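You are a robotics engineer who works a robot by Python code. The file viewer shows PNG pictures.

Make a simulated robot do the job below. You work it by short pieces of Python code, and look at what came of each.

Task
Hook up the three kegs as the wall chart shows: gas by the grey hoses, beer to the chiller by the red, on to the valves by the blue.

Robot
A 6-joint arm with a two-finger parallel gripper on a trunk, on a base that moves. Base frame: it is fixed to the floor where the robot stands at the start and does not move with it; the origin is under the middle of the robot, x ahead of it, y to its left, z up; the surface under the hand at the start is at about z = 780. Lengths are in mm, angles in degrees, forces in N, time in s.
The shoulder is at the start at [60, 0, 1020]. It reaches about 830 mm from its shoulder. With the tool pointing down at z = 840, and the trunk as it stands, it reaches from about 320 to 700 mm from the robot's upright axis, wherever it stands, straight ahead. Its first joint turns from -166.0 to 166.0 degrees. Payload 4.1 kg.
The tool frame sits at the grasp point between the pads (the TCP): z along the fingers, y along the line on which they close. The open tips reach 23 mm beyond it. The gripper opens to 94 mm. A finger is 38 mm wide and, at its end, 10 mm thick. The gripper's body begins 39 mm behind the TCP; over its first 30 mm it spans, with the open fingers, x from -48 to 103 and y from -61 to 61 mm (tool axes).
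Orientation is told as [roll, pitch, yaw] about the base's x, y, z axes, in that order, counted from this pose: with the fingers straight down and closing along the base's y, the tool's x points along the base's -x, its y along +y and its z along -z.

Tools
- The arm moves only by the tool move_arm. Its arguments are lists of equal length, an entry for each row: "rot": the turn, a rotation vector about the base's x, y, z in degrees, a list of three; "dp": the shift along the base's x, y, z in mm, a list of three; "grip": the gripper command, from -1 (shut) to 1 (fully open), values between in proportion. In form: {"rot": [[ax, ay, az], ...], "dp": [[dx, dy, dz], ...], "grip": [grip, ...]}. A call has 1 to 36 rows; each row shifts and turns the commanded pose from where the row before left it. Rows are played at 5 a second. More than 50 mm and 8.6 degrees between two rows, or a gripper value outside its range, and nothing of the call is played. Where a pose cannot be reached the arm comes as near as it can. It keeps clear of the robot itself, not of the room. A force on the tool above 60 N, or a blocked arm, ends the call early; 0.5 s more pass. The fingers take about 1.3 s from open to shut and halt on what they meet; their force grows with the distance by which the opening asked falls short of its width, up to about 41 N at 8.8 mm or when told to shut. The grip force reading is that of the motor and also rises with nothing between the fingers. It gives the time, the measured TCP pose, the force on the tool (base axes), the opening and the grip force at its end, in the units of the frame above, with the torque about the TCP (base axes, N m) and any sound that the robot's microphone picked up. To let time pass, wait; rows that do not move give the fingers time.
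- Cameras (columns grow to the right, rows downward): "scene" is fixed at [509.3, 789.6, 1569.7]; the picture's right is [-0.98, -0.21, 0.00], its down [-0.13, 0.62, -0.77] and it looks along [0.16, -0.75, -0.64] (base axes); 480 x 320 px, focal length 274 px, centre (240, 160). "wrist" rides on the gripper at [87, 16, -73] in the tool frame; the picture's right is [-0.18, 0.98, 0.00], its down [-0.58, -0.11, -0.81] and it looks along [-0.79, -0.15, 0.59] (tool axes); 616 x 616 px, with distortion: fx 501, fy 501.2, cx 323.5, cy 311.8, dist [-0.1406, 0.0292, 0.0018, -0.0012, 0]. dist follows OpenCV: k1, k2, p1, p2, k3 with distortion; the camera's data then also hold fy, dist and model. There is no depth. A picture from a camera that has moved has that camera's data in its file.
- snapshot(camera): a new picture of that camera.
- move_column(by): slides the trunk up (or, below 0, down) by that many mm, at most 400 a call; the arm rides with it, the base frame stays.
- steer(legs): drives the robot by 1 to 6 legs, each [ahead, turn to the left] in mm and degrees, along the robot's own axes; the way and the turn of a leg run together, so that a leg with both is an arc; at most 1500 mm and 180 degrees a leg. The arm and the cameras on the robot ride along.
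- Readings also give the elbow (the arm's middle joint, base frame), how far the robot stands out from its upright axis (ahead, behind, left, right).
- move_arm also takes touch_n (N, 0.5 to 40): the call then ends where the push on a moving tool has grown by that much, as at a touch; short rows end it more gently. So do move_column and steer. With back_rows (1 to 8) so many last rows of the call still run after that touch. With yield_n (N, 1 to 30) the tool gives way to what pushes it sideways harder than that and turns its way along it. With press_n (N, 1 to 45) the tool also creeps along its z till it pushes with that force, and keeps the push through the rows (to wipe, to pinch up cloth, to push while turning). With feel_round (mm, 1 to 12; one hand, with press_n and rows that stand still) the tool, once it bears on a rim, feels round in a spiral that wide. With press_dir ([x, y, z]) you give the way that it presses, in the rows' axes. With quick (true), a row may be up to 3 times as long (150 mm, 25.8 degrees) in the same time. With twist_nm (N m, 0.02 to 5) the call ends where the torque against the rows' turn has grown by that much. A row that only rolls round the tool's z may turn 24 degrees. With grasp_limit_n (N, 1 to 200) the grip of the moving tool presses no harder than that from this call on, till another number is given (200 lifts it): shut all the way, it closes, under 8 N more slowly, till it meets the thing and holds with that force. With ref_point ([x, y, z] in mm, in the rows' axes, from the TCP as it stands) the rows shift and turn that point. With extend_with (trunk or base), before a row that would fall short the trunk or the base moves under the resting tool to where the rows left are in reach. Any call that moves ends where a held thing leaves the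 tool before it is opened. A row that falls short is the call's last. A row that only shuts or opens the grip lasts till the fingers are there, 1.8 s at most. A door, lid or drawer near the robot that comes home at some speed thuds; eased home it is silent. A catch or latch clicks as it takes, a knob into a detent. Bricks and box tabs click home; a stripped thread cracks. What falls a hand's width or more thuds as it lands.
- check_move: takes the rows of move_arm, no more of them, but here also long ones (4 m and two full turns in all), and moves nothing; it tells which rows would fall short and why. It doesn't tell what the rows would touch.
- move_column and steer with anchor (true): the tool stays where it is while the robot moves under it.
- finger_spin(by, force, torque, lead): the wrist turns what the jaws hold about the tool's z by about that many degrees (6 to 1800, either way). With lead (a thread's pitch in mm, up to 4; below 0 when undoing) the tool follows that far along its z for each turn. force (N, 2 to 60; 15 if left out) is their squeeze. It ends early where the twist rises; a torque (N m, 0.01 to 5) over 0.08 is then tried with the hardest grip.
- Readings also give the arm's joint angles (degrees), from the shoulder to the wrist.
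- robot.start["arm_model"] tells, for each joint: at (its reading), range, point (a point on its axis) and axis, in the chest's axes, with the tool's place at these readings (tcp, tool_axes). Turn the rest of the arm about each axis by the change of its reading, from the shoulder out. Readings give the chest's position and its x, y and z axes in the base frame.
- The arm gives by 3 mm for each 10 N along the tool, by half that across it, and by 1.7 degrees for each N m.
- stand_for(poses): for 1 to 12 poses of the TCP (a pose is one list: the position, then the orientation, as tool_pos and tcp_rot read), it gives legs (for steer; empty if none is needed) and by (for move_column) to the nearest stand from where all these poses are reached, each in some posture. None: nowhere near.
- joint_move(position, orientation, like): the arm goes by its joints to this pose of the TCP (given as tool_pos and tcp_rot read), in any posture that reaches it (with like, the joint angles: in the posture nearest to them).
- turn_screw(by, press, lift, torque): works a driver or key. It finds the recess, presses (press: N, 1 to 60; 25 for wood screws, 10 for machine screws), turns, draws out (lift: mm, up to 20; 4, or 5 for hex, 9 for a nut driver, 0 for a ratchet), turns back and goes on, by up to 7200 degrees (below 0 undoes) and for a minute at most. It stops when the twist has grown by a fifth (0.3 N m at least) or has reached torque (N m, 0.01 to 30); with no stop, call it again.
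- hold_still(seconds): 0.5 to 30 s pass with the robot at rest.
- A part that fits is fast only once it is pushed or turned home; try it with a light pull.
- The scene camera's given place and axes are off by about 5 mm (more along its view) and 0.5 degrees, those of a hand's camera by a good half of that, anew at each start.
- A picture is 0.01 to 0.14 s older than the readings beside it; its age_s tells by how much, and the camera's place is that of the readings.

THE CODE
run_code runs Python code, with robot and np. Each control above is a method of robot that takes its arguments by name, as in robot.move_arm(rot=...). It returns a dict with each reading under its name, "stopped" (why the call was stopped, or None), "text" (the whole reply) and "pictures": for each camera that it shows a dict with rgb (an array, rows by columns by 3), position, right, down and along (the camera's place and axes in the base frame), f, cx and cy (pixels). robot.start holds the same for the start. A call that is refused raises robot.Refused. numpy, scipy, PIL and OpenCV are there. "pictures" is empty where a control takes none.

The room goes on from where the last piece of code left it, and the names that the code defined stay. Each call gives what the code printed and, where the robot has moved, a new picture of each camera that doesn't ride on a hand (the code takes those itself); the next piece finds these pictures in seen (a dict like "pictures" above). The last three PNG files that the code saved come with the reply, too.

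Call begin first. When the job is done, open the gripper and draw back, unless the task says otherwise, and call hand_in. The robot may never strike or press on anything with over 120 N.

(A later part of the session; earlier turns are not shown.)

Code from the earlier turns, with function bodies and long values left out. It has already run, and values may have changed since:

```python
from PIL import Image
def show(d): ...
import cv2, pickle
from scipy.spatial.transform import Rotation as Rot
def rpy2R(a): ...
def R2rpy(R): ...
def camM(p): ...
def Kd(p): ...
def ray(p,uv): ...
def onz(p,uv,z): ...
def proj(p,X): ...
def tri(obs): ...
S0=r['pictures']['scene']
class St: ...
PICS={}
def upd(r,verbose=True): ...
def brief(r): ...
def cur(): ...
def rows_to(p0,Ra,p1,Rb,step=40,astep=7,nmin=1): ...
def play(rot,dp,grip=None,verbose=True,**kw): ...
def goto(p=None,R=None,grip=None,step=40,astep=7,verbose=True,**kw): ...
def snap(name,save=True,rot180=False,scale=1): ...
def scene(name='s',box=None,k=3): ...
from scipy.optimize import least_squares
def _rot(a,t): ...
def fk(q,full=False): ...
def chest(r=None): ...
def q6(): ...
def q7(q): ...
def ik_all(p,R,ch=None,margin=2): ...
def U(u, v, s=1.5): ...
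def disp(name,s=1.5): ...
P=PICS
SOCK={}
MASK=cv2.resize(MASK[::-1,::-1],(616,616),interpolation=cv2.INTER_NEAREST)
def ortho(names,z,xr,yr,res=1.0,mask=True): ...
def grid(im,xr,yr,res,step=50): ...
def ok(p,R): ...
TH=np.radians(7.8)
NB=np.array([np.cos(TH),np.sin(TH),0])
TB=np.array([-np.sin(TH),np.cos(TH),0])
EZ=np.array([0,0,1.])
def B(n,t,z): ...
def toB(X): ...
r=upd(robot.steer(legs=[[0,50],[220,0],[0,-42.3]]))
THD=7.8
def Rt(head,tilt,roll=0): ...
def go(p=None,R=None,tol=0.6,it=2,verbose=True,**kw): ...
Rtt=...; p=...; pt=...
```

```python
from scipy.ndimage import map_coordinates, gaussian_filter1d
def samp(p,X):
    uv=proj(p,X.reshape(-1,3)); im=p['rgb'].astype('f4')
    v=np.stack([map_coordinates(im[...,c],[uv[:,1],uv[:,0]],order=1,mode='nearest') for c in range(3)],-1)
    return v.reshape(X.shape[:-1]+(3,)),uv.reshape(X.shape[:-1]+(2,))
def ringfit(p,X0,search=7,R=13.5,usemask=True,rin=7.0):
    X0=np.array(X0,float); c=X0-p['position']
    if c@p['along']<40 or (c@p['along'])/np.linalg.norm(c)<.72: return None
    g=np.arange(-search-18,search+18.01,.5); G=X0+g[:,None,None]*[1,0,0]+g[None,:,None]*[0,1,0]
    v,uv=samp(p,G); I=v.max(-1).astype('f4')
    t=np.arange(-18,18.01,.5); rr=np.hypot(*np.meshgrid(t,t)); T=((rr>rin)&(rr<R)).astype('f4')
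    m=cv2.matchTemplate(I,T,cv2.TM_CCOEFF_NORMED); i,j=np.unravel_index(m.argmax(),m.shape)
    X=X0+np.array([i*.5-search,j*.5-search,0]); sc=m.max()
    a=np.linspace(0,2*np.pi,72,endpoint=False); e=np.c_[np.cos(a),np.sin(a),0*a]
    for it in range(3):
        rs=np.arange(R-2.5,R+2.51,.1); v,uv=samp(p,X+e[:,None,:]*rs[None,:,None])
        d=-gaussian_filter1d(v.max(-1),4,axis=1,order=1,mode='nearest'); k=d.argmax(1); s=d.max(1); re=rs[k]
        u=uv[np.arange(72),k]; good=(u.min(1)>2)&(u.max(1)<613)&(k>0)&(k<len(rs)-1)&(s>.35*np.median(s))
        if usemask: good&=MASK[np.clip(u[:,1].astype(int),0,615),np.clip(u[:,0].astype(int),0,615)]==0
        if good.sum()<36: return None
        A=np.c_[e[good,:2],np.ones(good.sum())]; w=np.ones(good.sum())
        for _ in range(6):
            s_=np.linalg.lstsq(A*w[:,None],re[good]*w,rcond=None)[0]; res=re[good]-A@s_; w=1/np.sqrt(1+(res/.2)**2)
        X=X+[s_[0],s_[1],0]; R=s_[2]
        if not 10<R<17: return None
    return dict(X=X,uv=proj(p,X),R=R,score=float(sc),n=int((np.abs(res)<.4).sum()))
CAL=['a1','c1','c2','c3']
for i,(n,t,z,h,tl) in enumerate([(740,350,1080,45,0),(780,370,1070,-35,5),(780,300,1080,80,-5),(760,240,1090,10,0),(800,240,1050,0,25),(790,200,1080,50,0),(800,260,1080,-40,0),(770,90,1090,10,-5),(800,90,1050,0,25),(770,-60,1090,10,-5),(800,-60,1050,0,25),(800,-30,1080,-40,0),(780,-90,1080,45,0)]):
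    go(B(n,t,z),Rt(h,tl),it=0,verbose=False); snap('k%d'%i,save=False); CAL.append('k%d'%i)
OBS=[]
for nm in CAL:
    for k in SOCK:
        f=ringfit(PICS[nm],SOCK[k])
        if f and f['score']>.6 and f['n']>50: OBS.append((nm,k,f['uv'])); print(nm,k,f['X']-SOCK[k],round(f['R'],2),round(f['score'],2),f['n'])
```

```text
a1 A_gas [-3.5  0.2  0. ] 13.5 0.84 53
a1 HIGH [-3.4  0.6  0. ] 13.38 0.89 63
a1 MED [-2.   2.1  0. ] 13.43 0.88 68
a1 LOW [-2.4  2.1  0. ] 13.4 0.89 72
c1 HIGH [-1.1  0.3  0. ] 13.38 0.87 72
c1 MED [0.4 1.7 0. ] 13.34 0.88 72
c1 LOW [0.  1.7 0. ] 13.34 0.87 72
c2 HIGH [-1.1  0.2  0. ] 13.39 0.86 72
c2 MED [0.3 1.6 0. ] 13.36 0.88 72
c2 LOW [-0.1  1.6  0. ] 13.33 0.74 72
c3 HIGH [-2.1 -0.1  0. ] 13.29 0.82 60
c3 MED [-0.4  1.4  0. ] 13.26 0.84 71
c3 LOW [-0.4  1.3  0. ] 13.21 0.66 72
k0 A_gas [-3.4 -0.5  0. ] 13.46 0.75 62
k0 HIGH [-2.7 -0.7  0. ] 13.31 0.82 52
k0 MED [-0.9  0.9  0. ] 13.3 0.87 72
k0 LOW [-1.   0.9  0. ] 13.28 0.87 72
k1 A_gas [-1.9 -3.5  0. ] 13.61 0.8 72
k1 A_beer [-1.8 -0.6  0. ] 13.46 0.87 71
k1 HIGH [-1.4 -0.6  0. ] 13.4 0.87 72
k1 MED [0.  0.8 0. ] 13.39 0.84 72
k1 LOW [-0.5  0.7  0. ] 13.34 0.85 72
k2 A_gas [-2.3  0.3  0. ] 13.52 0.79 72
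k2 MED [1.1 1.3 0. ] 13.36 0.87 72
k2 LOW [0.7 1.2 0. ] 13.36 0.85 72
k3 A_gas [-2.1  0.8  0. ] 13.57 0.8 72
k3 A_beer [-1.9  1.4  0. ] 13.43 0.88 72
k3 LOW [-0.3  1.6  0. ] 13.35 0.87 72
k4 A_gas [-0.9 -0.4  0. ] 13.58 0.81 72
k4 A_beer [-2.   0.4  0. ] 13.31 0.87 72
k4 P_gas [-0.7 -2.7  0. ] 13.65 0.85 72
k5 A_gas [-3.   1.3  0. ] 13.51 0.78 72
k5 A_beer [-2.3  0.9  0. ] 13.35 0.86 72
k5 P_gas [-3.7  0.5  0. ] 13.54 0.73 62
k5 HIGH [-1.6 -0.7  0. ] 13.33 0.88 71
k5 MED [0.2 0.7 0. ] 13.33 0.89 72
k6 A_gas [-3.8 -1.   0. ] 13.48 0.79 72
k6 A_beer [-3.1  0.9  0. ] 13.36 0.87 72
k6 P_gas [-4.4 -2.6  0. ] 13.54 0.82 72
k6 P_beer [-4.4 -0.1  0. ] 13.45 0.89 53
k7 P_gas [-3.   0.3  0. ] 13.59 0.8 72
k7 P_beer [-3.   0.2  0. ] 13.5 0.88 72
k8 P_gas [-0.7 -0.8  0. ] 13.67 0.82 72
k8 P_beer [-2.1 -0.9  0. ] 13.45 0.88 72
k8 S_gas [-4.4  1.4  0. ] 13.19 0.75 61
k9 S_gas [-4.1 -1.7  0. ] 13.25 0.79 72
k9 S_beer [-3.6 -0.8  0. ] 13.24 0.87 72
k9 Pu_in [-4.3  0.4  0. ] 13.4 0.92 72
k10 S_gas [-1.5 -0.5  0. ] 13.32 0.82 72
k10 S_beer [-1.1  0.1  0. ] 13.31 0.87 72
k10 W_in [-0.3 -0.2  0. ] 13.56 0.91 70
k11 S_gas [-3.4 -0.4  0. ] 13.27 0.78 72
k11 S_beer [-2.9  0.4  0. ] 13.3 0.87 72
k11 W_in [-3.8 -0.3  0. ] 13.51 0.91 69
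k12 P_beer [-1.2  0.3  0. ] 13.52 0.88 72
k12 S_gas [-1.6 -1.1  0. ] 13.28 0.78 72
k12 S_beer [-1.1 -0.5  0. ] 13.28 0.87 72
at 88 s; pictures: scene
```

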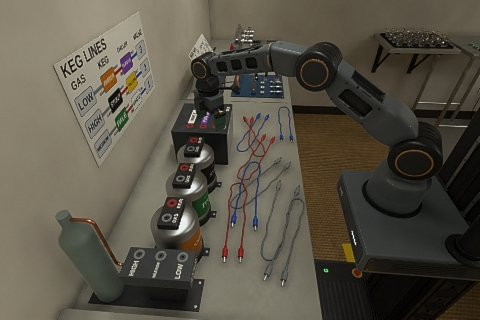

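```python
# nominal camera in tool frame = mean over all pictures
ws=[p for p in PICS.values() if 'tool' in p]
CT=np.mean([(p['position']-p['tool'][0])@p['tool'][1] for p in ws],0)
MT=Rot.from_matrix([camM(p)@p['tool'][1] for p in ws]).mean().as_matrix()
print(CT,np.std([(p['position']-p['tool'][0])@p['tool'][1] for p in ws],0),np.round(MT,4).tolist())
def corr(p,x,src='cam'):
    q=dict(p)
    if src=='cam': M=camM(p); o=np.array(p['position'])
    else: M=MT@p['tool'][1].T; o=p['tool'][0]+p['tool'][1]@CT
    M2=Rot.from_rotvec(x[3:6],degrees=True).as_matrix()@M
    q['position']=o+x[:3]@M; q['right'],q['down'],q['along']=M2
    return q
keys=sorted(set(k for _,k,_ in OBS if sum(o[1]==k for o in OBS)>=2)); OB=[o for o in OBS if o[1] in keys]
for src in ['tool','cam']:
    def res(x):
        cs={n:corr(PICS[n],x,src) for n in CAL}
        return np.concatenate([proj(cs[n],x[6+3*keys.index(k):9+3*keys.index(k)])-uv for n,k,uv in OB]+[x[:3]/3*.5,x[3:6]/.3*.5])
    s=least_squares(res,np.r_[np.zeros(6),np.concatenate([SOCK[k] for k in keys])])
    print(src,np.round(s.x[:6],2).tolist(),'rms',np.sqrt(np.mean(s.fun**2)))
    for i,k in enumerate(keys): print(k,toB(s.x[6+3*i:9+3*i]))
print(np.sqrt(np.diag(np.linalg.inv(s.jac.T@s.jac)))[:9]*np.sqrt(np.mean(s.fun**2)))
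```

```text
[ 87.6  16.2 -72.2] [0.9 0.8 0.7] [[-0.1844, 0.9828, 0.0003], [-0.581, -0.1087, -0.8066], [-0.7927, -0.1489, 0.5911]]
tool [0.78, 3.55, -3.7, -0.02, 0.03, 0.1] rms 0.7637813130595917
A_beer [849.  213.6 981.5]
A_gas [848.9 265.6 981.4]
HIGH [899.2 359.4 950.5]
LOW [788.5 359.6 950.4]
MED [843.8 359.5 950.5]
P_beer [849.8  61.7 980.9]
P_gas [848.7 113.8 981.9]
S_beer [850.3 -91.  979.5]
S_gas [850.2 -38.6 979.9]
W_in [ 899.2 -232.1  949.5]
cam [2.22, 1.4, -1.57, 0.01, 0.28, 0.31] rms 0.8435344748591701
A_beer [848.2 214.2 979.1]
A_gas [848.6 265.6 978.7]
HIGH [897.6 359.1 948.9]
LOW [788.2 359.4 948.7]
MED [843.1 359.2 948.7]
P_beer [849.8  61.5 977.7]
P_gas [848.9 114.1 978.2]
S_beer [849.3 -90.  978.8]
S_gas [849.2 -38.4 978.6]
W_in [ 896.7 -227.9  950.5]
[0.4 0.6 0.3 0.1 0.1 0.1 0.3 0.2 0.6]
at 88 s; pictures: none, as the robot has not moved
```

```python
XC={'nom':np.zeros(6),'cam':s.x[:6].copy(),'tool':np.array([0.78, 3.55, -3.7, -0.02, 0.03, 0.1])}
for i,k in enumerate(keys): SOCK[k]=s.x[6+3*i:9+3*i].copy()
def toolcam(x):
    p=dict(PICS['c1']); p['tool']=(np.zeros(3),np.eye(3)); return corr(p,x,'tool')
im=np.mean([PICS[n]['rgb'].astype(float) for n in ['h1','h2','h3','h4']],0)
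im=(255*(im/255)**.6).astype(np.uint8)
im=cv2.resize(im,None,fx=2.5,fy=2.5,interpolation=cv2.INTER_CUBIC)
for nm,col in [('nom',(255,0,0)),('cam',(0,255,0)),('tool',(0,128,255))]:
    tc=toolcam(XC[nm]); print(nm,tc['position'])
    for sy in (-1,1):
        pts=np.array([[19,47.15*sy,-20],[19,47.15*sy,23],[-19,47.15*sy,23],[-19,47.15*sy,-20]],float)
        pts=np.concatenate([np.linspace(pts[i],pts[i+1],10) for i in range(3)])
        cv2.polylines(im,[((proj(tc,pts)+.5)*2.5-.5).round().astype(np.int32)],False,col,1)
Image.fromarray(im[200:1100]).save('f.png')
go(B(700,0,1100),Rt(0,0),it=0)
go(B(520,160,1000),Rt(10,-25),it=0); snap('g0',rot180=True,scale=1.5)
```

```text
nom [ 87.6  16.2 -72.2]
cam [ 87.6  18.4 -74.3]
tool [ 88.3  17.1 -77.3]
B [ 699.     1.4 1100.6] t 90.0 pos [692.3, 96.2, 1100.6] rot [-0.4, 0.2, 7.4] F [0.7, -1.1, -0.6] T [-0.01, 0.0, 0.0] w 94.3 gf 0.1 q [16.0, 28.0, 0.0, 90.0, -0.0, 62.0, -16.0]  
   >> mean force: [-0.33, 0.18, 0.42]
   >> joints allow a turn about the tool's z of: [190.0, -150.0]
B [ 519.1  159.9 1002.5] t 91.9 pos [492.6, 228.9, 1002.5] rot [0.4, 25.0, 18.0] F [0.5, 0.5, -0.4] T [-0.01, 0.01, 0.01] w 94.3 gf 0.2 q [-5.0, 22.0, 0.0, 124.0, -3.0, 58.0, -4.0]  
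   >> mean force: [-0.69, 0.12, -0.17]
   >> joints allow a turn about the tool's z of: [170.0, -160.0]
at 92 s; pictures: scene, f.png, g0.png
```

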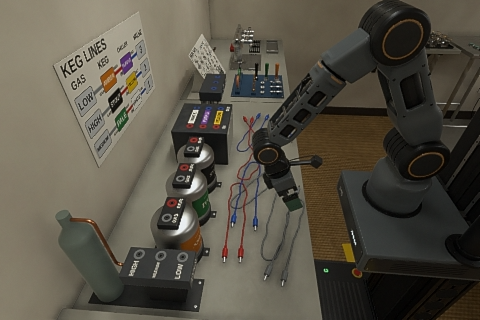

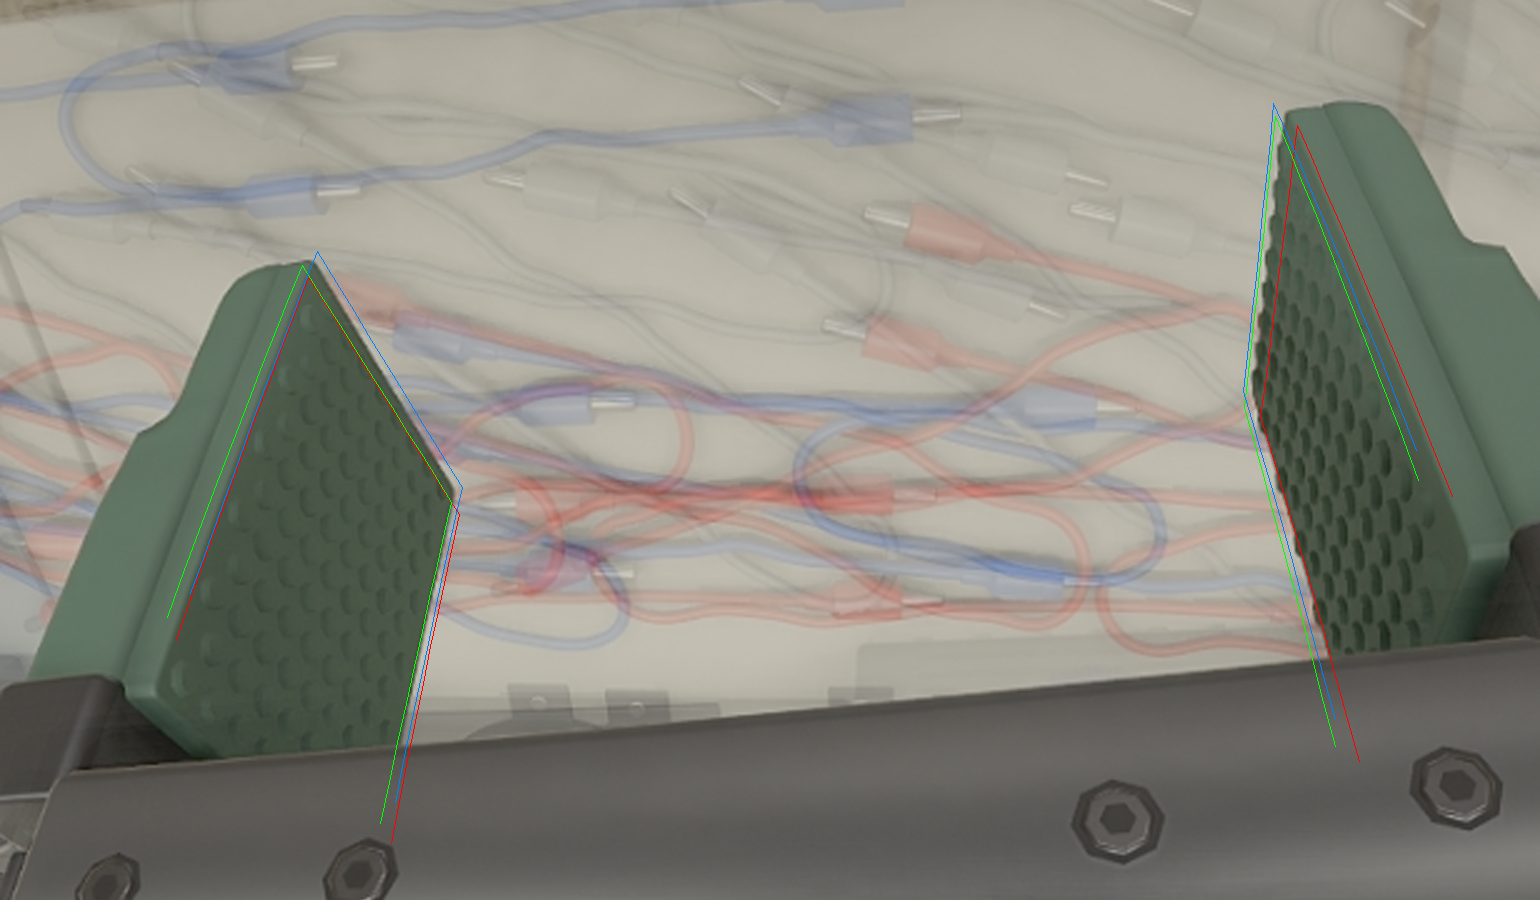

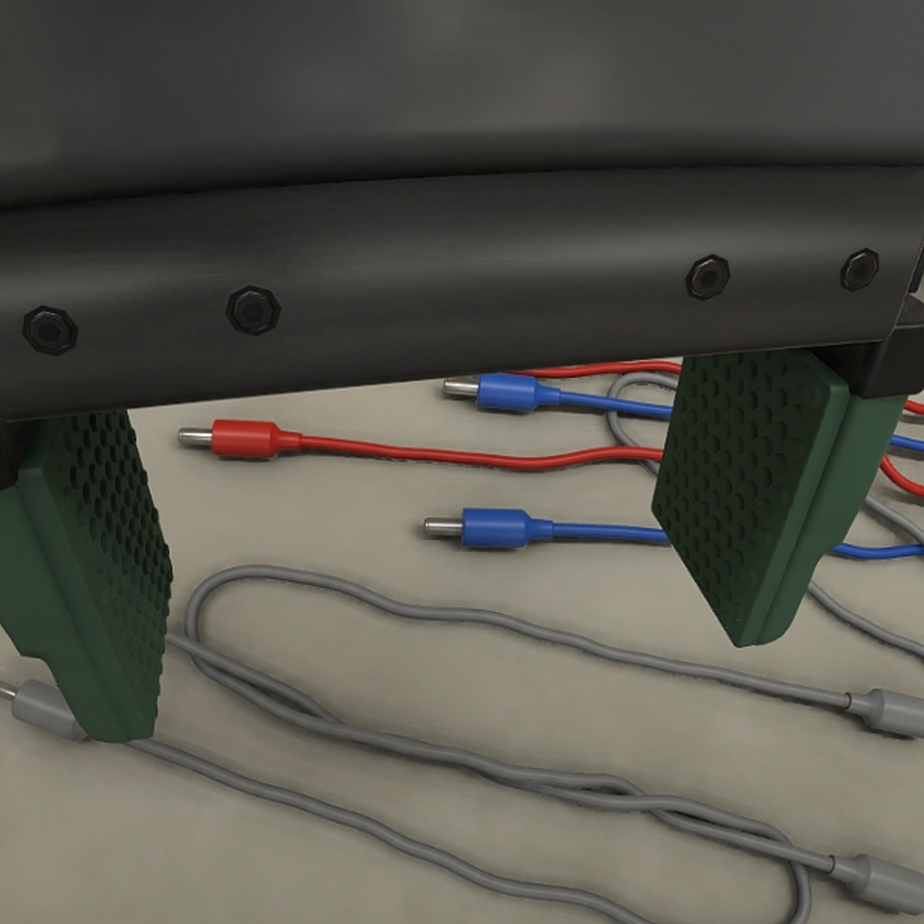

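```python
XCAL=XC['cam']
_snap0=snap
def snap(name,save=True,rot180=True,scale=1.5):
    p=robot.snapshot(camera='wrist')['pictures']['wrist']; p['tool']=cur(); p['raw']={k:p[k] for k in ('position','right','down','along')}
    p=corr(p,XCAL,'cam'); PICS[name]=p
    if save: disp(name,scale)
    return p
go(B(490,240,880),Rt(10,-10),it=0); snap('g1')
go(B(460,70,880),Rt(10,-10),it=0); snap('g2')
```

```text
B [491.6 240.3 877.7] t 93.1 pos [454.4, 304.8, 877.7] rot [-0.2, 10.1, 17.9] F [0.7, 0.7, 0.6] T [-0.01, -0.02, -0.01] w 94.3 gf 0.1 q [-20.0, 37.0, 0.0, 133.0, 4.0, 20.0, 5.0]  
   >> mean force: [0.06, 0.37, -0.81]
   >> joints allow a turn about the tool's z of: [160.0, -170.0]
B [459.7  71.3 878.9] t 94.7 pos [445.8, 133.0, 878.9] rot [-0.1, 9.7, 17.7] F [0.3, -0.1, 0.2] T [0.01, 0.02, 0.0] w 94.3 gf 0.1 q [14.0, 35.0, 0.0, 141.0, -17.0, 14.0, -8.0]  
   >> mean force: [-0.18, -1.12, -0.46]
   >> joints allow a turn about the tool's z of: [180.0, -160.0]
at 95 s; pictures: scene, g1.png, g2.png
```

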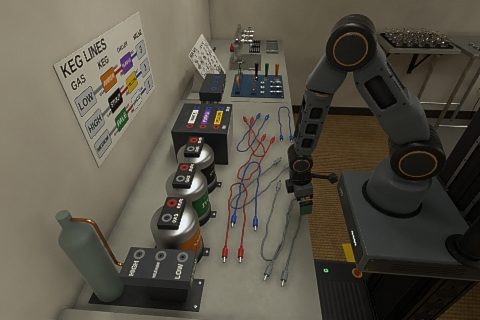

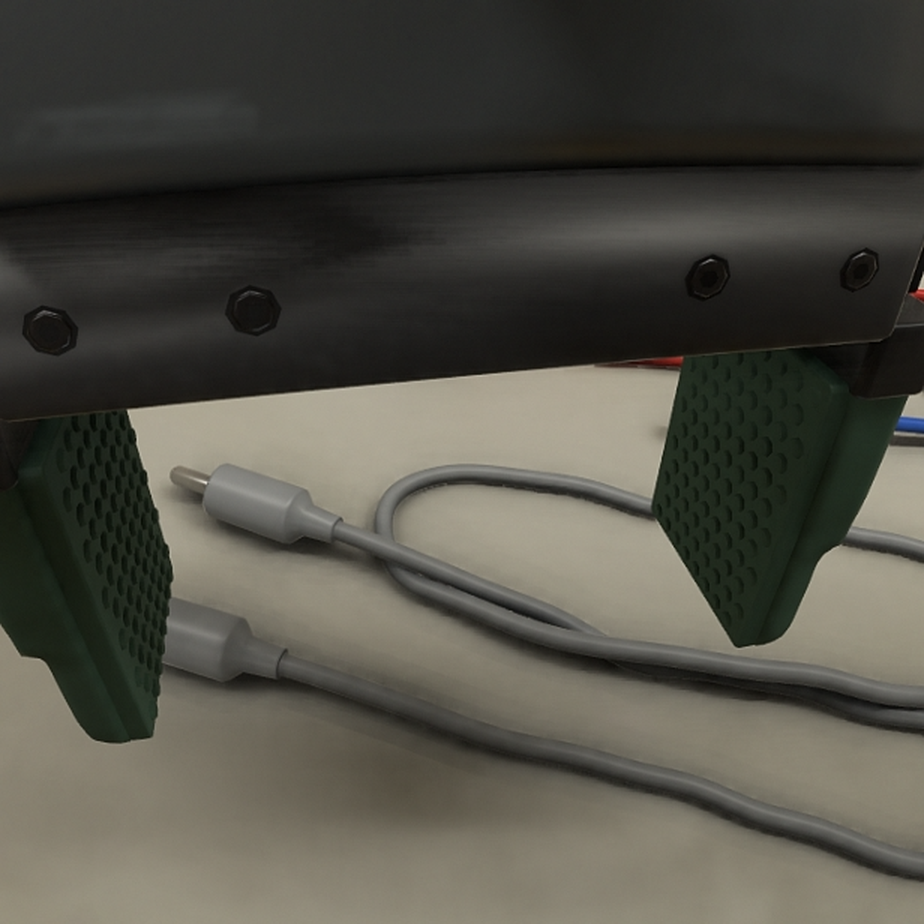

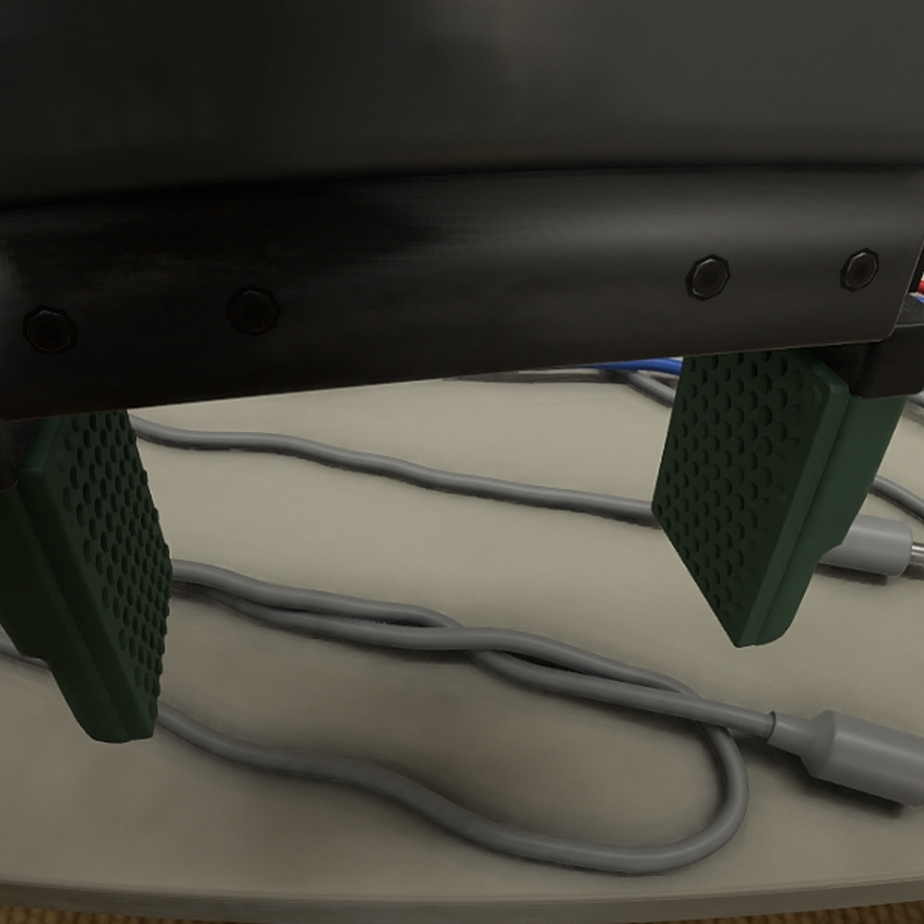

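```python
go(B(520,150,1050),Rt(10,-10),it=0,verbose=False)
al=S0['along']; 
def look(Rg,name,pos):
    go(pos,Rg,it=0); p=scene('tmp'); pt,Rr=cur(); c=proj(p,pt-60*Rr[:,2]); k=6; x0,y0=int(c[0]-75),int(c[1]-70)
    im=np.array(Image.fromarray(p['rgb']).crop((x0,y0,x0+150,y0+140)).resize((150*k,140*k),Image.LANCZOS))
    im=(255*(im/255.)**.7).astype(np.uint8)
    for x in (-48,-19,0,19,48,103):
        for z in (23,0,-39,-69,-108,-177):
            u=(proj(p,pt+Rr@[x,0,z])-[x0,y0]+.5)*k; cv2.circle(im,tuple(u.astype(int).tolist()),2,(255,0,0),-1)
    Image.fromarray(im).save(name+'.png')
pos=np.array([520,480,1290.]); v=S0['position']-(pos+[0,0,50]); v/=np.linalg.norm(v)
xx=np.cross(v,[0,0,-1.]); xx/=np.linalg.norm(xx); zz=np.cross(xx,v); Rg=np.c_[xx,v,zz]; print(R2rpy(Rg),ik_all(pos,Rg))
look(Rg,'gA',pos)
Rg2=np.c_[-v,xx,zz]; print(np.linalg.det(Rg2),ik_all(pos,Rg2))
look(Rg2,'gB',pos)
```

```text
[36.6  0.   2. ] [array([-24.9,   0.3, 100.9,  35.2,  63.4,  18.1]), array([ -24.9,    0.3,  100.9, -144.8,  -63.4, -161.9])]
B [ 582.9  404.6 1289.8] t 98.7 pos [522.6, 480.0, 1289.8] rot [36.5, -0.3, 2.4] F [0.1, -0.4, -0.2] T [-0.02, -0.01, -0.02] w 94.3 gf 0.0 q [-25.0, 1.0, 0.0, 100.0, 35.0, 64.0, 17.0]  
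   >> mean force: [-0.33, 0.64, 0.08]
   >> joints allow a turn about the tool's z of: [150.0, -190.0]
0.9999999999999999 [array([-24.8,   0.2, 100.9,  35.2,  63.5, -71.9]), array([ -24.8,    0.2,  100.9, -144.8,  -63.5,  108.1])]
B [ 578.5  407.1 1290.3] t 101.7 pos [517.9, 481.8, 1290.3] rot [0.3, -36.4, 92.0] F [-0.9, 0.6, 0.3] T [-0.05, 0.01, -0.02] w 94.3 gf 0.0 q [-25.0, 0.0, 0.0, 101.0, 35.0, 63.0, -72.0]  
   >> mean force: [-0.26, -0.15, 0.1]
   >> joints allow a turn about the tool's z of: [240.0, -100.0]
at 102 s; pictures: scene, gA.png, tmp.png, gB.png
```

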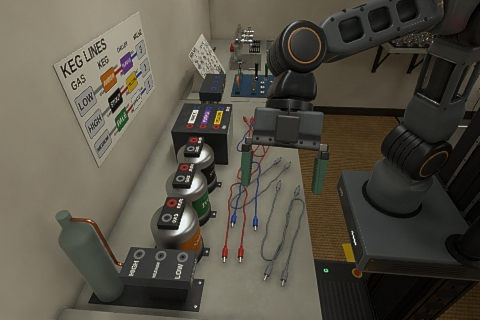

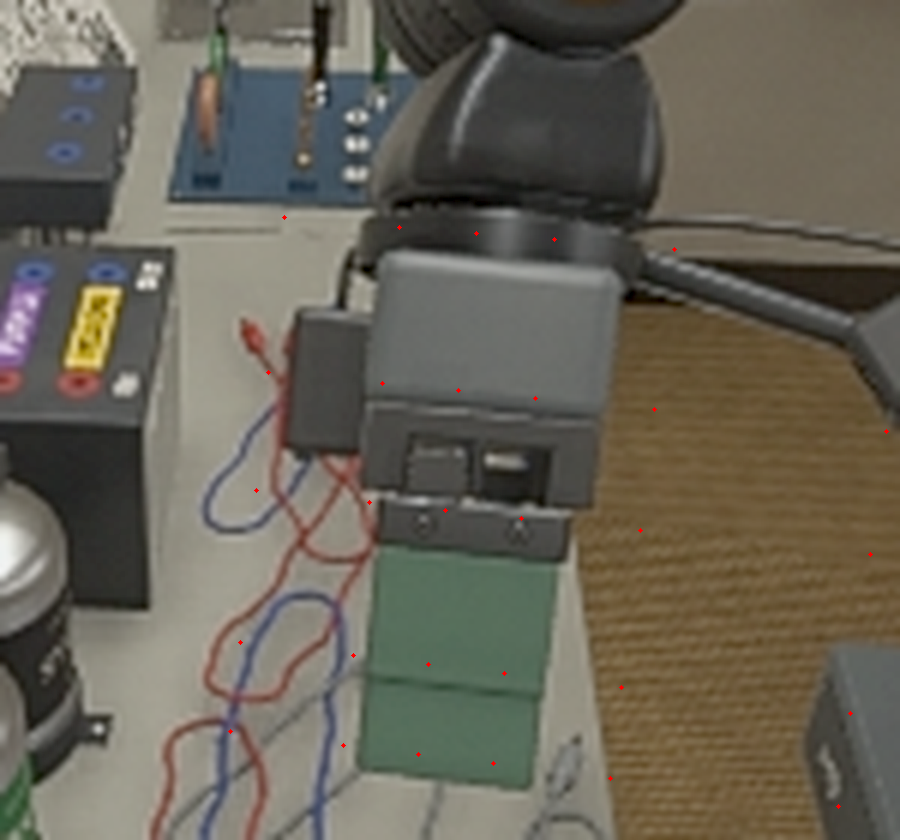

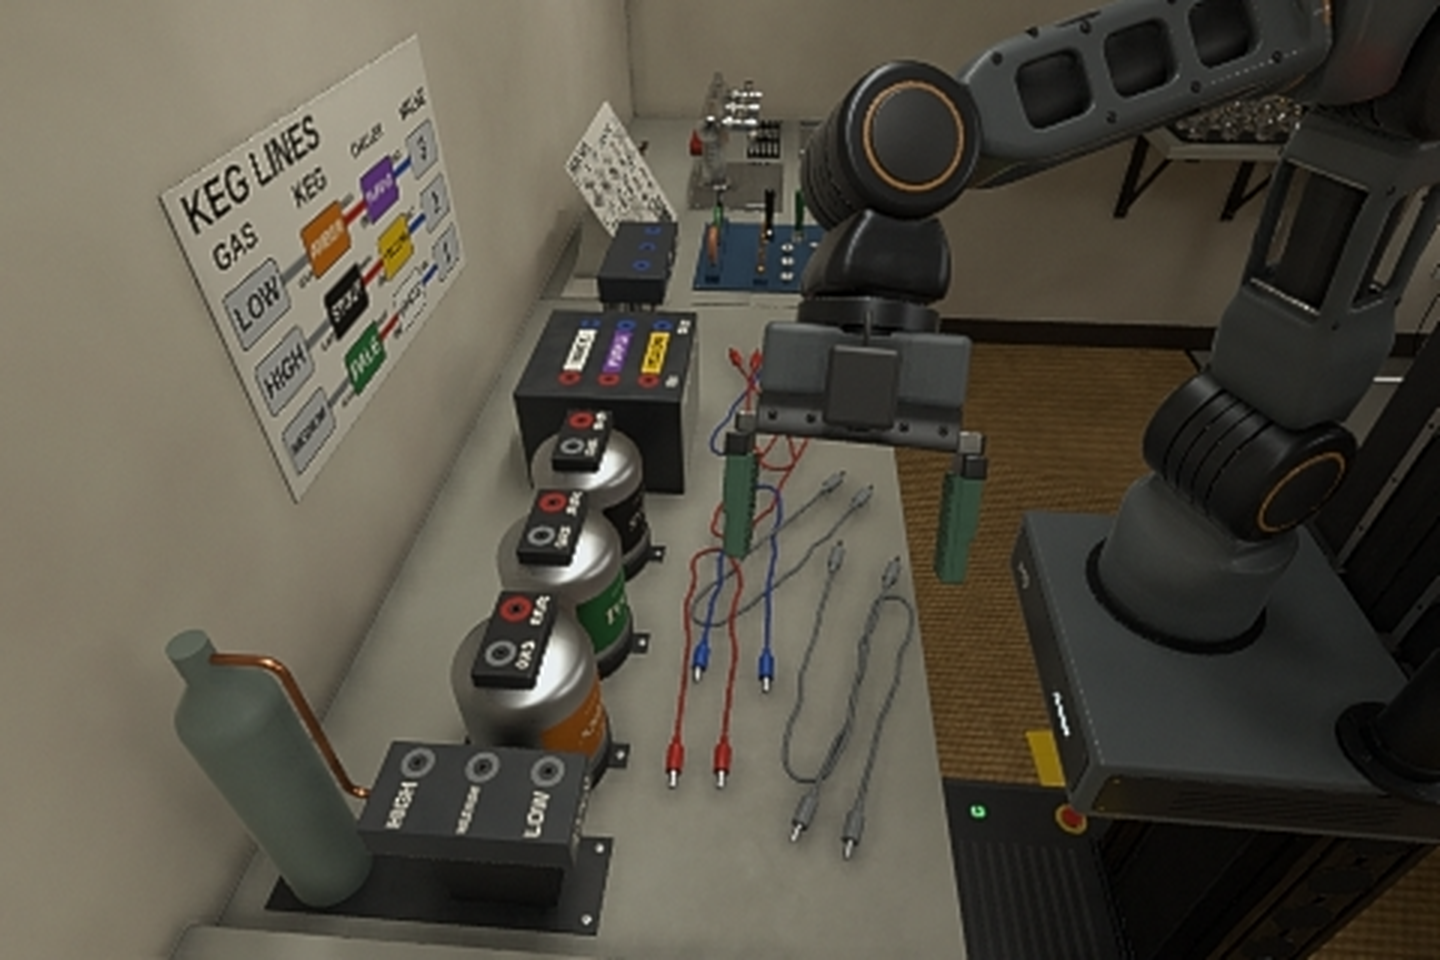

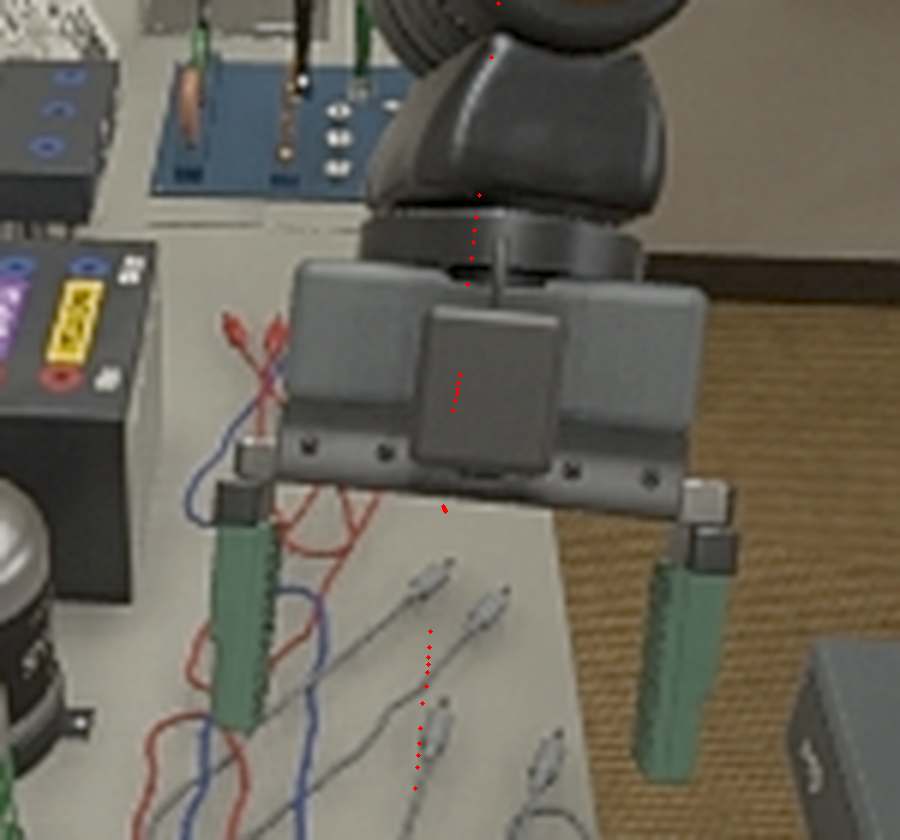

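```python
BT=60.; CORN=np.array([-19,0,23.]); ZT=780.; RB=9.5
def gw(w): return w/94.3*2-1
def headof(d): return np.degrees(np.arctan2(d@TB,d@NB))
def grasp_pose(F,d,back=21,clear=1.5,b=None):
    b=b or BT; d=np.array([d[0],d[1],0.]); d/=np.linalg.norm(d); h=headof(d); h=h-180 if h>0 else h+180
    R=Rt(h,-b); C=np.array([F[0],F[1],ZT+clear])-back*d
    return C-R@CORN,R
def path(ps,Rs,step=40,astep=7,check=True):
    p0,Ra=cur(); rot=[];dp=[]; q=q6(); worst=0
    for p,R in zip(ps,Rs):
        a,b=rows_to(p0,Ra,p,R,step,astep); rot+=a; dp+=b; p0,Ra=np.array(p,float),R
    if check:
        p0,Ra=cur(); qs=[]
        for a,b in zip(rot,dp):
            p0=p0+b; Ra=Rot.from_rotvec(a,degrees=True).as_matrix()@Ra; s=ik_all(p0,Ra)
            if not s: raise RuntimeError('no IK on the way at %s'%toB(p0))
            qn=min(s,key=lambda x:np.abs(x-q).max()); worst=max(worst,np.abs(qn-q).max()); q=qn; qs.append(q)
        if worst>45: raise RuntimeError('joint jump %.0f %s'%(worst,np.round(qs)))
    return rot,dp
def via(ps,Rs,step=40,astep=7,verbose=True,**kw):
    rot,dp=path(ps,Rs,step,astep)
    r=play(rot+[[0,0,0]]*2,dp+[[0,0,0]]*2,kw.pop('grip',None),False,**kw)
    if verbose or 'out of reach' in r['text']: print('B',toB(r['tool_pos']),end=' '); brief(r)
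    return r
def ht():
    p,R=cur(); y=R[:,1]; h=np.degrees(np.arctan2(-y@NB,y@TB)); f=np.cos(np.radians(h))*NB+np.sin(np.radians(h))*TB
    return h,np.degrees(np.arctan2(R[:,2]@f,-R[2,2]))
def sweep(p1,h1,t1,n=8,**kw):
    p0,_=cur(); h0,t0=ht(); a=np.linspace(0,1,n+1)[1:]
    return via([p0+(np.array(p1)-p0)*x for x in a],[Rt(h0+(h1-h0)*x,t0+(t1-t0)*x) for x in a],**kw)
_brief=brief
def brief(r):
    print('t',r['time'],'pos',r['tool_pos'],'ht',np.round(ht(),1),'F',r.get('mean force',r['wrist_force']),'T',r['wrist_torque'],'w',r['gripper_width'],'gf',r['gripper_force'],'q',np.round(q6()).astype(int).tolist(),'STOP:' if r['stopped'] else '',r['stopped'] or '')
    known=('time','tool_pos','tcp_rot','wrist_','gripper_','joint angles','elbow','trunk travel','robot x','stands out','chest ','mean force','joints allow')
    for l in r['text'].split('\n'):
        if l.strip() and not l.startswith(known): print('   >>',l)
go(B(560,300,1120),Rt(0,0),it=0)
F=np.array([474,386,789.5]); d=np.array([np.cos(np.radians(83)),np.sin(np.radians(83)),0])
pg,Rg=grasp_pose(F,d); print(toB(pg),ik_all(pg,Rg),ik_all(pg+[0,0,80],Rg))
sweep(pg+[0,0,80],headof(d)-180,-BT,grip=gw(44))
snap('p1')
```

```text
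B [ 560.1  298.  1119.7] t 104.9 pos [514.5, 371.3, 1119.7] ht [-0.3  0.3] F [-0.34, -0.16, -0.07] T [0.0, -0.02, 0.0] w 94.3 gf 0.1 q [-25, 6, 119, 0, 55, 25]  
[514.  287.7 809.5] [array([  0.9,  68.2, 127.4, 111. ,  64.6, -16.8]), array([  0.9,  68.2, 127.4, -69. , -64.6, 163.2])] [array([  0.9,  51.4, 137.9, 108.1,  62.5, -10.2]), array([  0.9,  51.4, 137.9, -71.9, -62.5, 169.8])]
B [514.7 289.  888. ] t 110.1 pos [470.7, 356.2, 888.0] ht [-105.1  -60.1] F [-0.04, 0.04, -0.22] T [-0.03, -0.01, 0.02] w 44.1 gf 0.1 q [1, 52, 138, 109, 63, -11]
at 110 s; pictures: scene, p1.png
```

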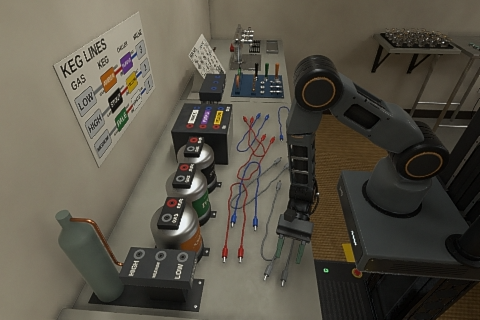

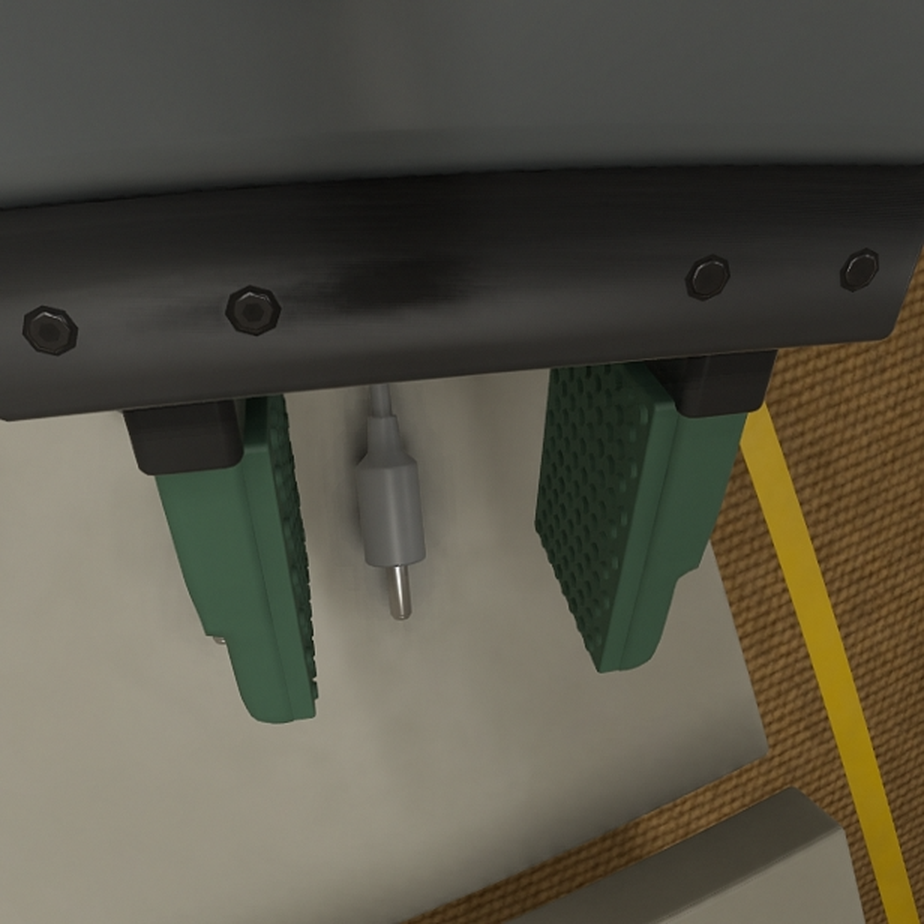

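```python
def rect(p,F,d,name=None,sr=(-70,30),wr=20,res=.1,marks=True):
    d=np.array(d,float)/np.linalg.norm(d); v=F-p['position']; e=np.cross(d,v); e/=np.linalg.norm(e)
    s=np.arange(sr[0],sr[1],res); w=np.arange(-wr,wr,res)
    im,_=samp(p,F+s[None,:,None]*d+w[:,None,None]*e); im=np.ascontiguousarray(im.astype(np.uint8))
    if marks:
        for k in range(int(sr[0]),int(sr[1]),5):
            u=int(round((k-sr[0])/res)); cv2.line(im,(u,0),(u,15 if k%10==0 else 8),(255,0,0),1)
            if k%10==0: cv2.putText(im,str(k),(u+2,28),0,.4,(255,0,0),1)
            for ww in (-9.5,0,9.5): cv2.circle(im,(u,int(round((ww+wr)/res))),1,(255,0,0),-1)
    if name: Image.fromarray(im).save(name+'.png')
    return im
p=PICS['p1']; a=onz(p,U(402,619),789.5); b=onz(p,U(382,416),789.5); d=(a-b)/np.linalg.norm(a-b); F=a-17*d
print(a,b,np.linalg.norm(a-b),headof(d),F)
print(tri([(p,U(382,416)),(PICS['g1'],U(281,664))]))
rect(p,F,d,'r1')
```

```text
[477.7 405.6 789.5] [470.2 346.6 789.5] 59.50989305181141 74.94127136636733 [475.6 388.7 789.5]
(array([470. , 346.3, 784.3]), [array([0.8, 1.4]), array([ 1.8, -0.1])])
at 110 s; pictures: r1.png
```

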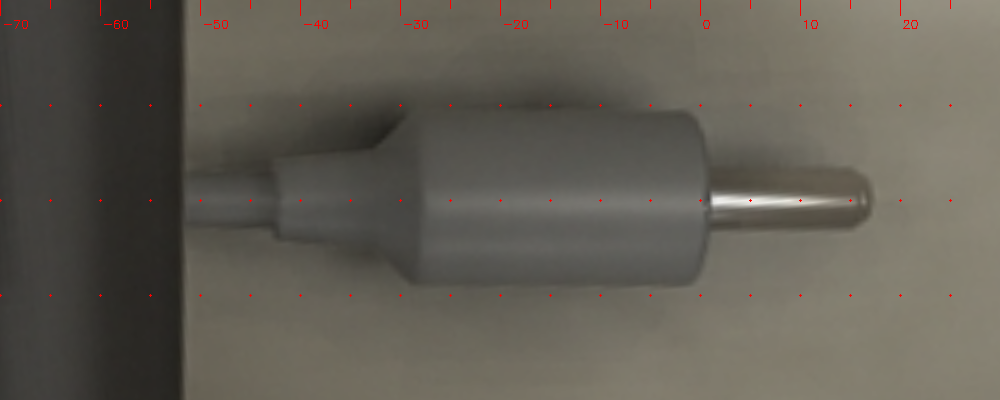

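```python
RB=9.0
F=F-1*d
pg,Rg=grasp_pose(F,d)
go(pg+[0,0,14],Rg,step=20)
snap('p2',save=False); rect(PICS['p2'],F,d,'r1')
def down(mm,touch=3,rowmm=1.0,verbose=True,dirn=(0,0,-1)):
    n=int(np.ceil(mm/rowmm)); return play([[0,0,0]]*n,[list(np.array(dirn)*mm/n)]*n,None,verbose,touch_n=touch)
r=down(20)
p,R=cur(); print('corner',p+R@CORN)
snap('p3')
```

```text
B [513.9 289.6 822.9] t 112.8 pos [469.8, 356.7, 822.9] ht [-105.1  -60.2] F [0.27, -0.04, 0.18] T [0.0, -0.02, -0.02] w 44.1 gf 0.1 q [1, 66, 129, 111, 65, -16]  
t 116.9 pos [470.6, 356.4, 807.7] ht [-105.   -60.1] F [0.1, 0.7, 0.5] T [-0.01, 0.02, 0.01] w 44.1 gf 0.1 q [1, 69, 127, 112, 65, -17] STOP: stopped in row 18: the force on the tool changed by as much as was asked; the commanded pose now lies on the row's line, as far along as the tool got
   >> stopped in row 18: the force on the tool changed by as much as was asked; the commanded pose now lies on the row's line, as far along as the tool got
corner [471.9 366.8 779.8]
at 117 s; pictures: scene, r1.png, p3.png
```

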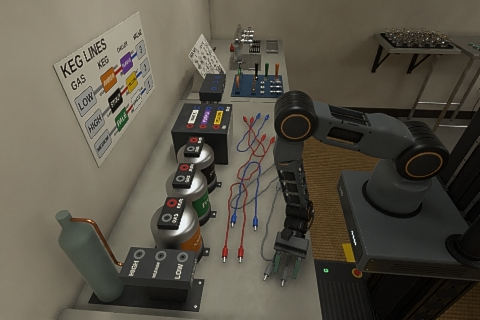

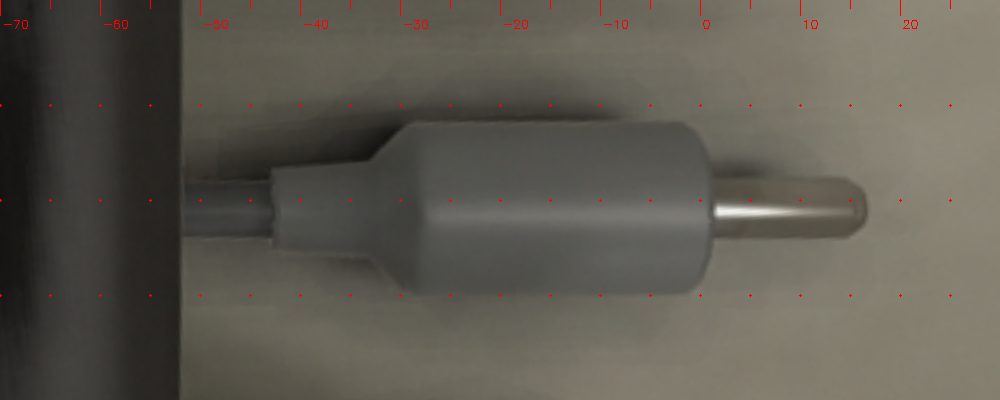

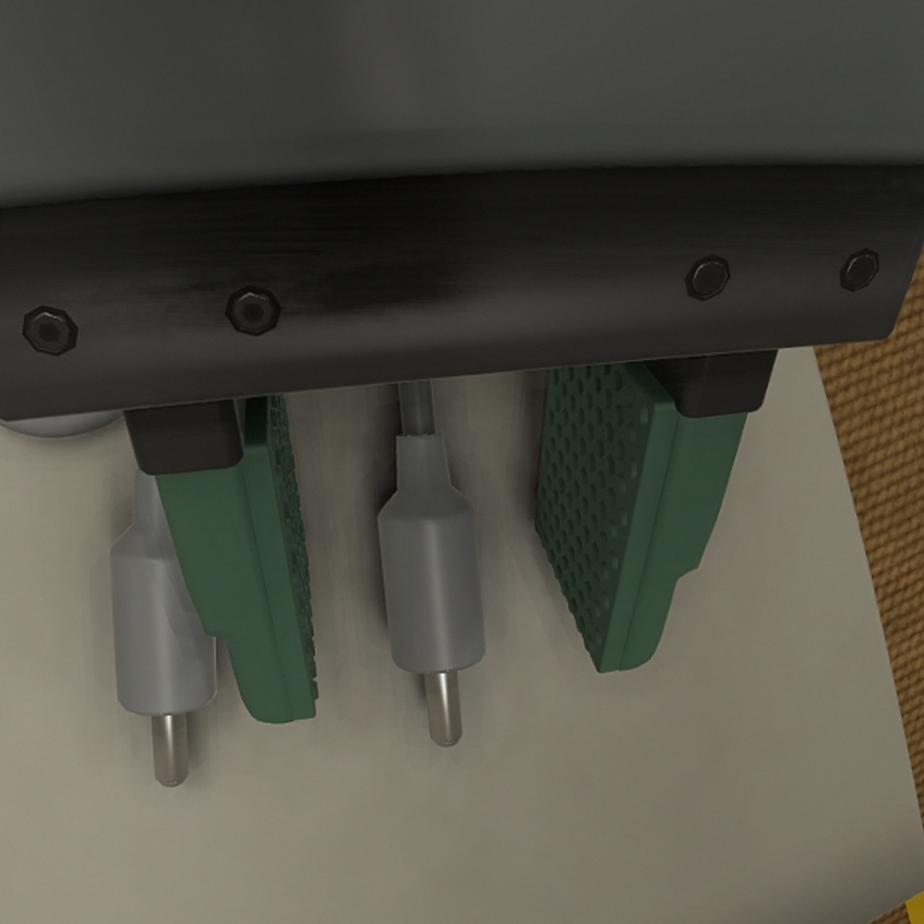

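```python
def edges(p,F,d,s0,s1,r,win=2.5,n=20):
    # silhouette offsets (both sides) in the plane through the axis that faces the camera
    v=F-p['position']; e=np.cross(d,v); e/=np.linalg.norm(e); s=np.linspace(s0,s1,n); out=[]
    for sg in (-1,1):
        w=np.arange(r-win,r+win,.05); im,_=samp(p,F+s[:,None,None]*d+sg*w[None,:,None]*e)
        im=gaussian_filter1d(im,1.0,axis=0)
        g=gaussian_filter1d(im,4,axis=1,order=1,mode='nearest'); m=np.linalg.norm(g,axis=2)+2*np.linalg.norm(g-g.mean(2,keepdims=True),axis=2)
        out.append(sg*w[m.argmax(1)])
    return s,np.array(out),e
for nm in ['p1','p2','p3']:
    p=PICS[nm]; s_,o,e=edges(p,F,d,-26,-4,9); s2,o2,_=edges(p,F,d,3,13,3.1,2)
    c=F-p['position']; dist=np.linalg.norm(c-(c@d)*d); w=np.median(o[1]-o[0])
    print(nm,'dist',round(dist,1),'w',round(w,2),np.round(np.std(o,1),2),'ctr',round(np.median(o.mean(0)),2),'pin',round(np.median(o2[1]-o2[0]),2),round(np.median(o2.mean(0)),2),'ang',w/dist)
rect(PICS['p3'],F,d,'r1')
print(tri([(PICS['p3'],U(447,746)),(PICS['p1'],U(402,619))]),tri([(PICS['p3'],U(420,436)),(PICS['g1'],U(281,664))]))
print(tri([(PICS['p3'],U(172,786)),(PICS['g1'],U(171,474))]))
```

```text
p1 dist 211.3 w 17.62 [0.8 0. ] ctr -0.25 pin 6.3 -0.2 ang 0.08341511091568735
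p2 dist 147.2 w 17.3 [0.3 0.1] ctr 0.75 pin 3.9 -0.36 ang 0.11756195988695846
p3 dist 132.0 w 17.32 [0.2 0.2] ctr -0.72 pin 6.15 -0.68 ang 0.13128245923474507
(array([477.8, 407.2, 785. ]), [array([-0.8,  0.3]), array([ 0.5, -0.2])]) (array([470.1, 346.1, 784.4]), [array([0.8, 1.7]), array([1.3, 0. ])])
(array([531.6, 400.9, 783.2]), [array([0.6, 2.4]), array([1.4, 0.5])])
at 117 s; pictures: r1.png
```

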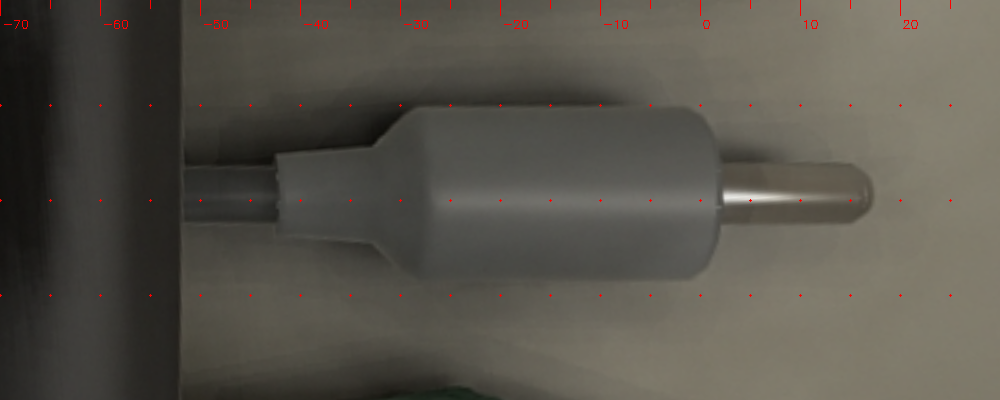

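```python
for i in range(5):
    r=play([[0,0,0]]*5,[[0,0,-1.0]]+[[0,0,0]]*4,verbose=False)
    f=np.array(r['mean force']); T=np.array(r['wrist_torque'])*1000; p,R=cur()
    print(p+R@CORN,f,T,'arm along d', (np.cross(d,EZ)@T)/max(f[2],.1))
    if f[2]>6: break
print([k for k in r])
snap('p4',save=False); rect(PICS['p4'],F-[0,0,4.5],d,'r1')
```

```text
[472.  366.8 779.8] [0.2 0.3 0.4] [20. 20. 10.] arm along d 42.22612778121935
[472.  366.7 779.7] [-1.9 -0.   7.7] [80. 90. 20.] arm along d 8.864061099147587
['stopped', 'text', 'time', 'tool_pos', 'tcp_rot', 'wrist_force', 'mean force', 'wrist_torque', 'gripper_width', 'gripper_force', 'joint angles', 'elbow', "joints allow a turn about the tool's z of", 'trunk travel left (down, up)', 'robot x, y, heading', 'stands out', 'chest position', 'chest axes', 'pictures']
at 119 s; pictures: scene, r1.png
```

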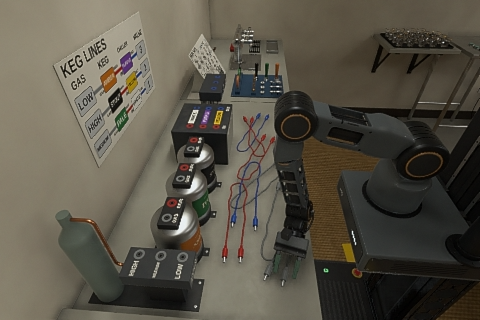

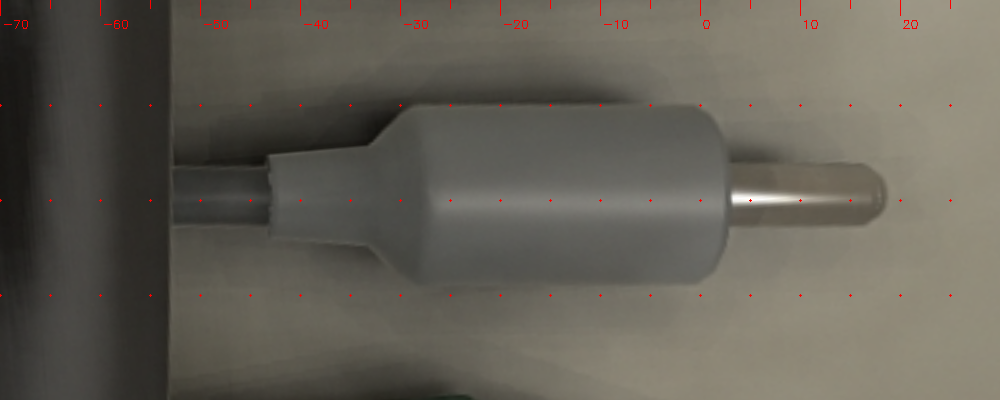

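```python
print(tri([(P['p1'],U(768,750)),(P['h4'],U(72,872))]))
play([[0,0,0]]*3,[[0,0,1.6]]+[[0,0,0]]*2)
play([[0,0,0]]*3,[[0,0,0]]*3,grip=gw(24))
play([[0,0,0]]*4,[[0,0,0]]*4,grip=-1)
snap('p5')
play([[0,0,0]]*8,[[0,0,10]]*6+[[0,0,0]]*2)
snap('p6')
scene('s',(200,130,360,310),5)
```

```text
(array([360.9, 493.4, 778.4]), [array([-0.6,  2.1]), array([0.9, 1. ])])
t 119.8 pos [471.0, 356.4, 807.6] ht [-105.2  -60.1] F [-0.68, -2.49, 4.25] T [-0.01, 0.07, 0.03] w 44.0 gf 0.5 q [1, 69, 127, 112, 65, -17]  
t 121.0 pos [472.3, 355.4, 807.2] ht [-104.7  -60.2] F [-0.49, -1.06, 3.71] T [-0.01, 0.06, 0.0] w 24.0 gf 0.5 q [1, 68, 127, 111, 65, -16]  
t 122.6 pos [471.0, 357.0, 808.4] ht [-104.8  -60.2] F [-0.33, -0.18, 0.65] T [-0.02, 0.01, 0.0] w 15.9 gf 41.5 q [0, 68, 127, 111, 65, -16]  
t 124.3 pos [470.4, 354.8, 866.1] ht [-104.8  -60.2] F [-0.41, 0.54, 0.07] T [0.04, -0.02, 0.02] w 15.3 gf 41.3 q [1, 56, 135, 109, 63, -13]
at 125 s; pictures: scene, p5.png, p6.png, s.png
```

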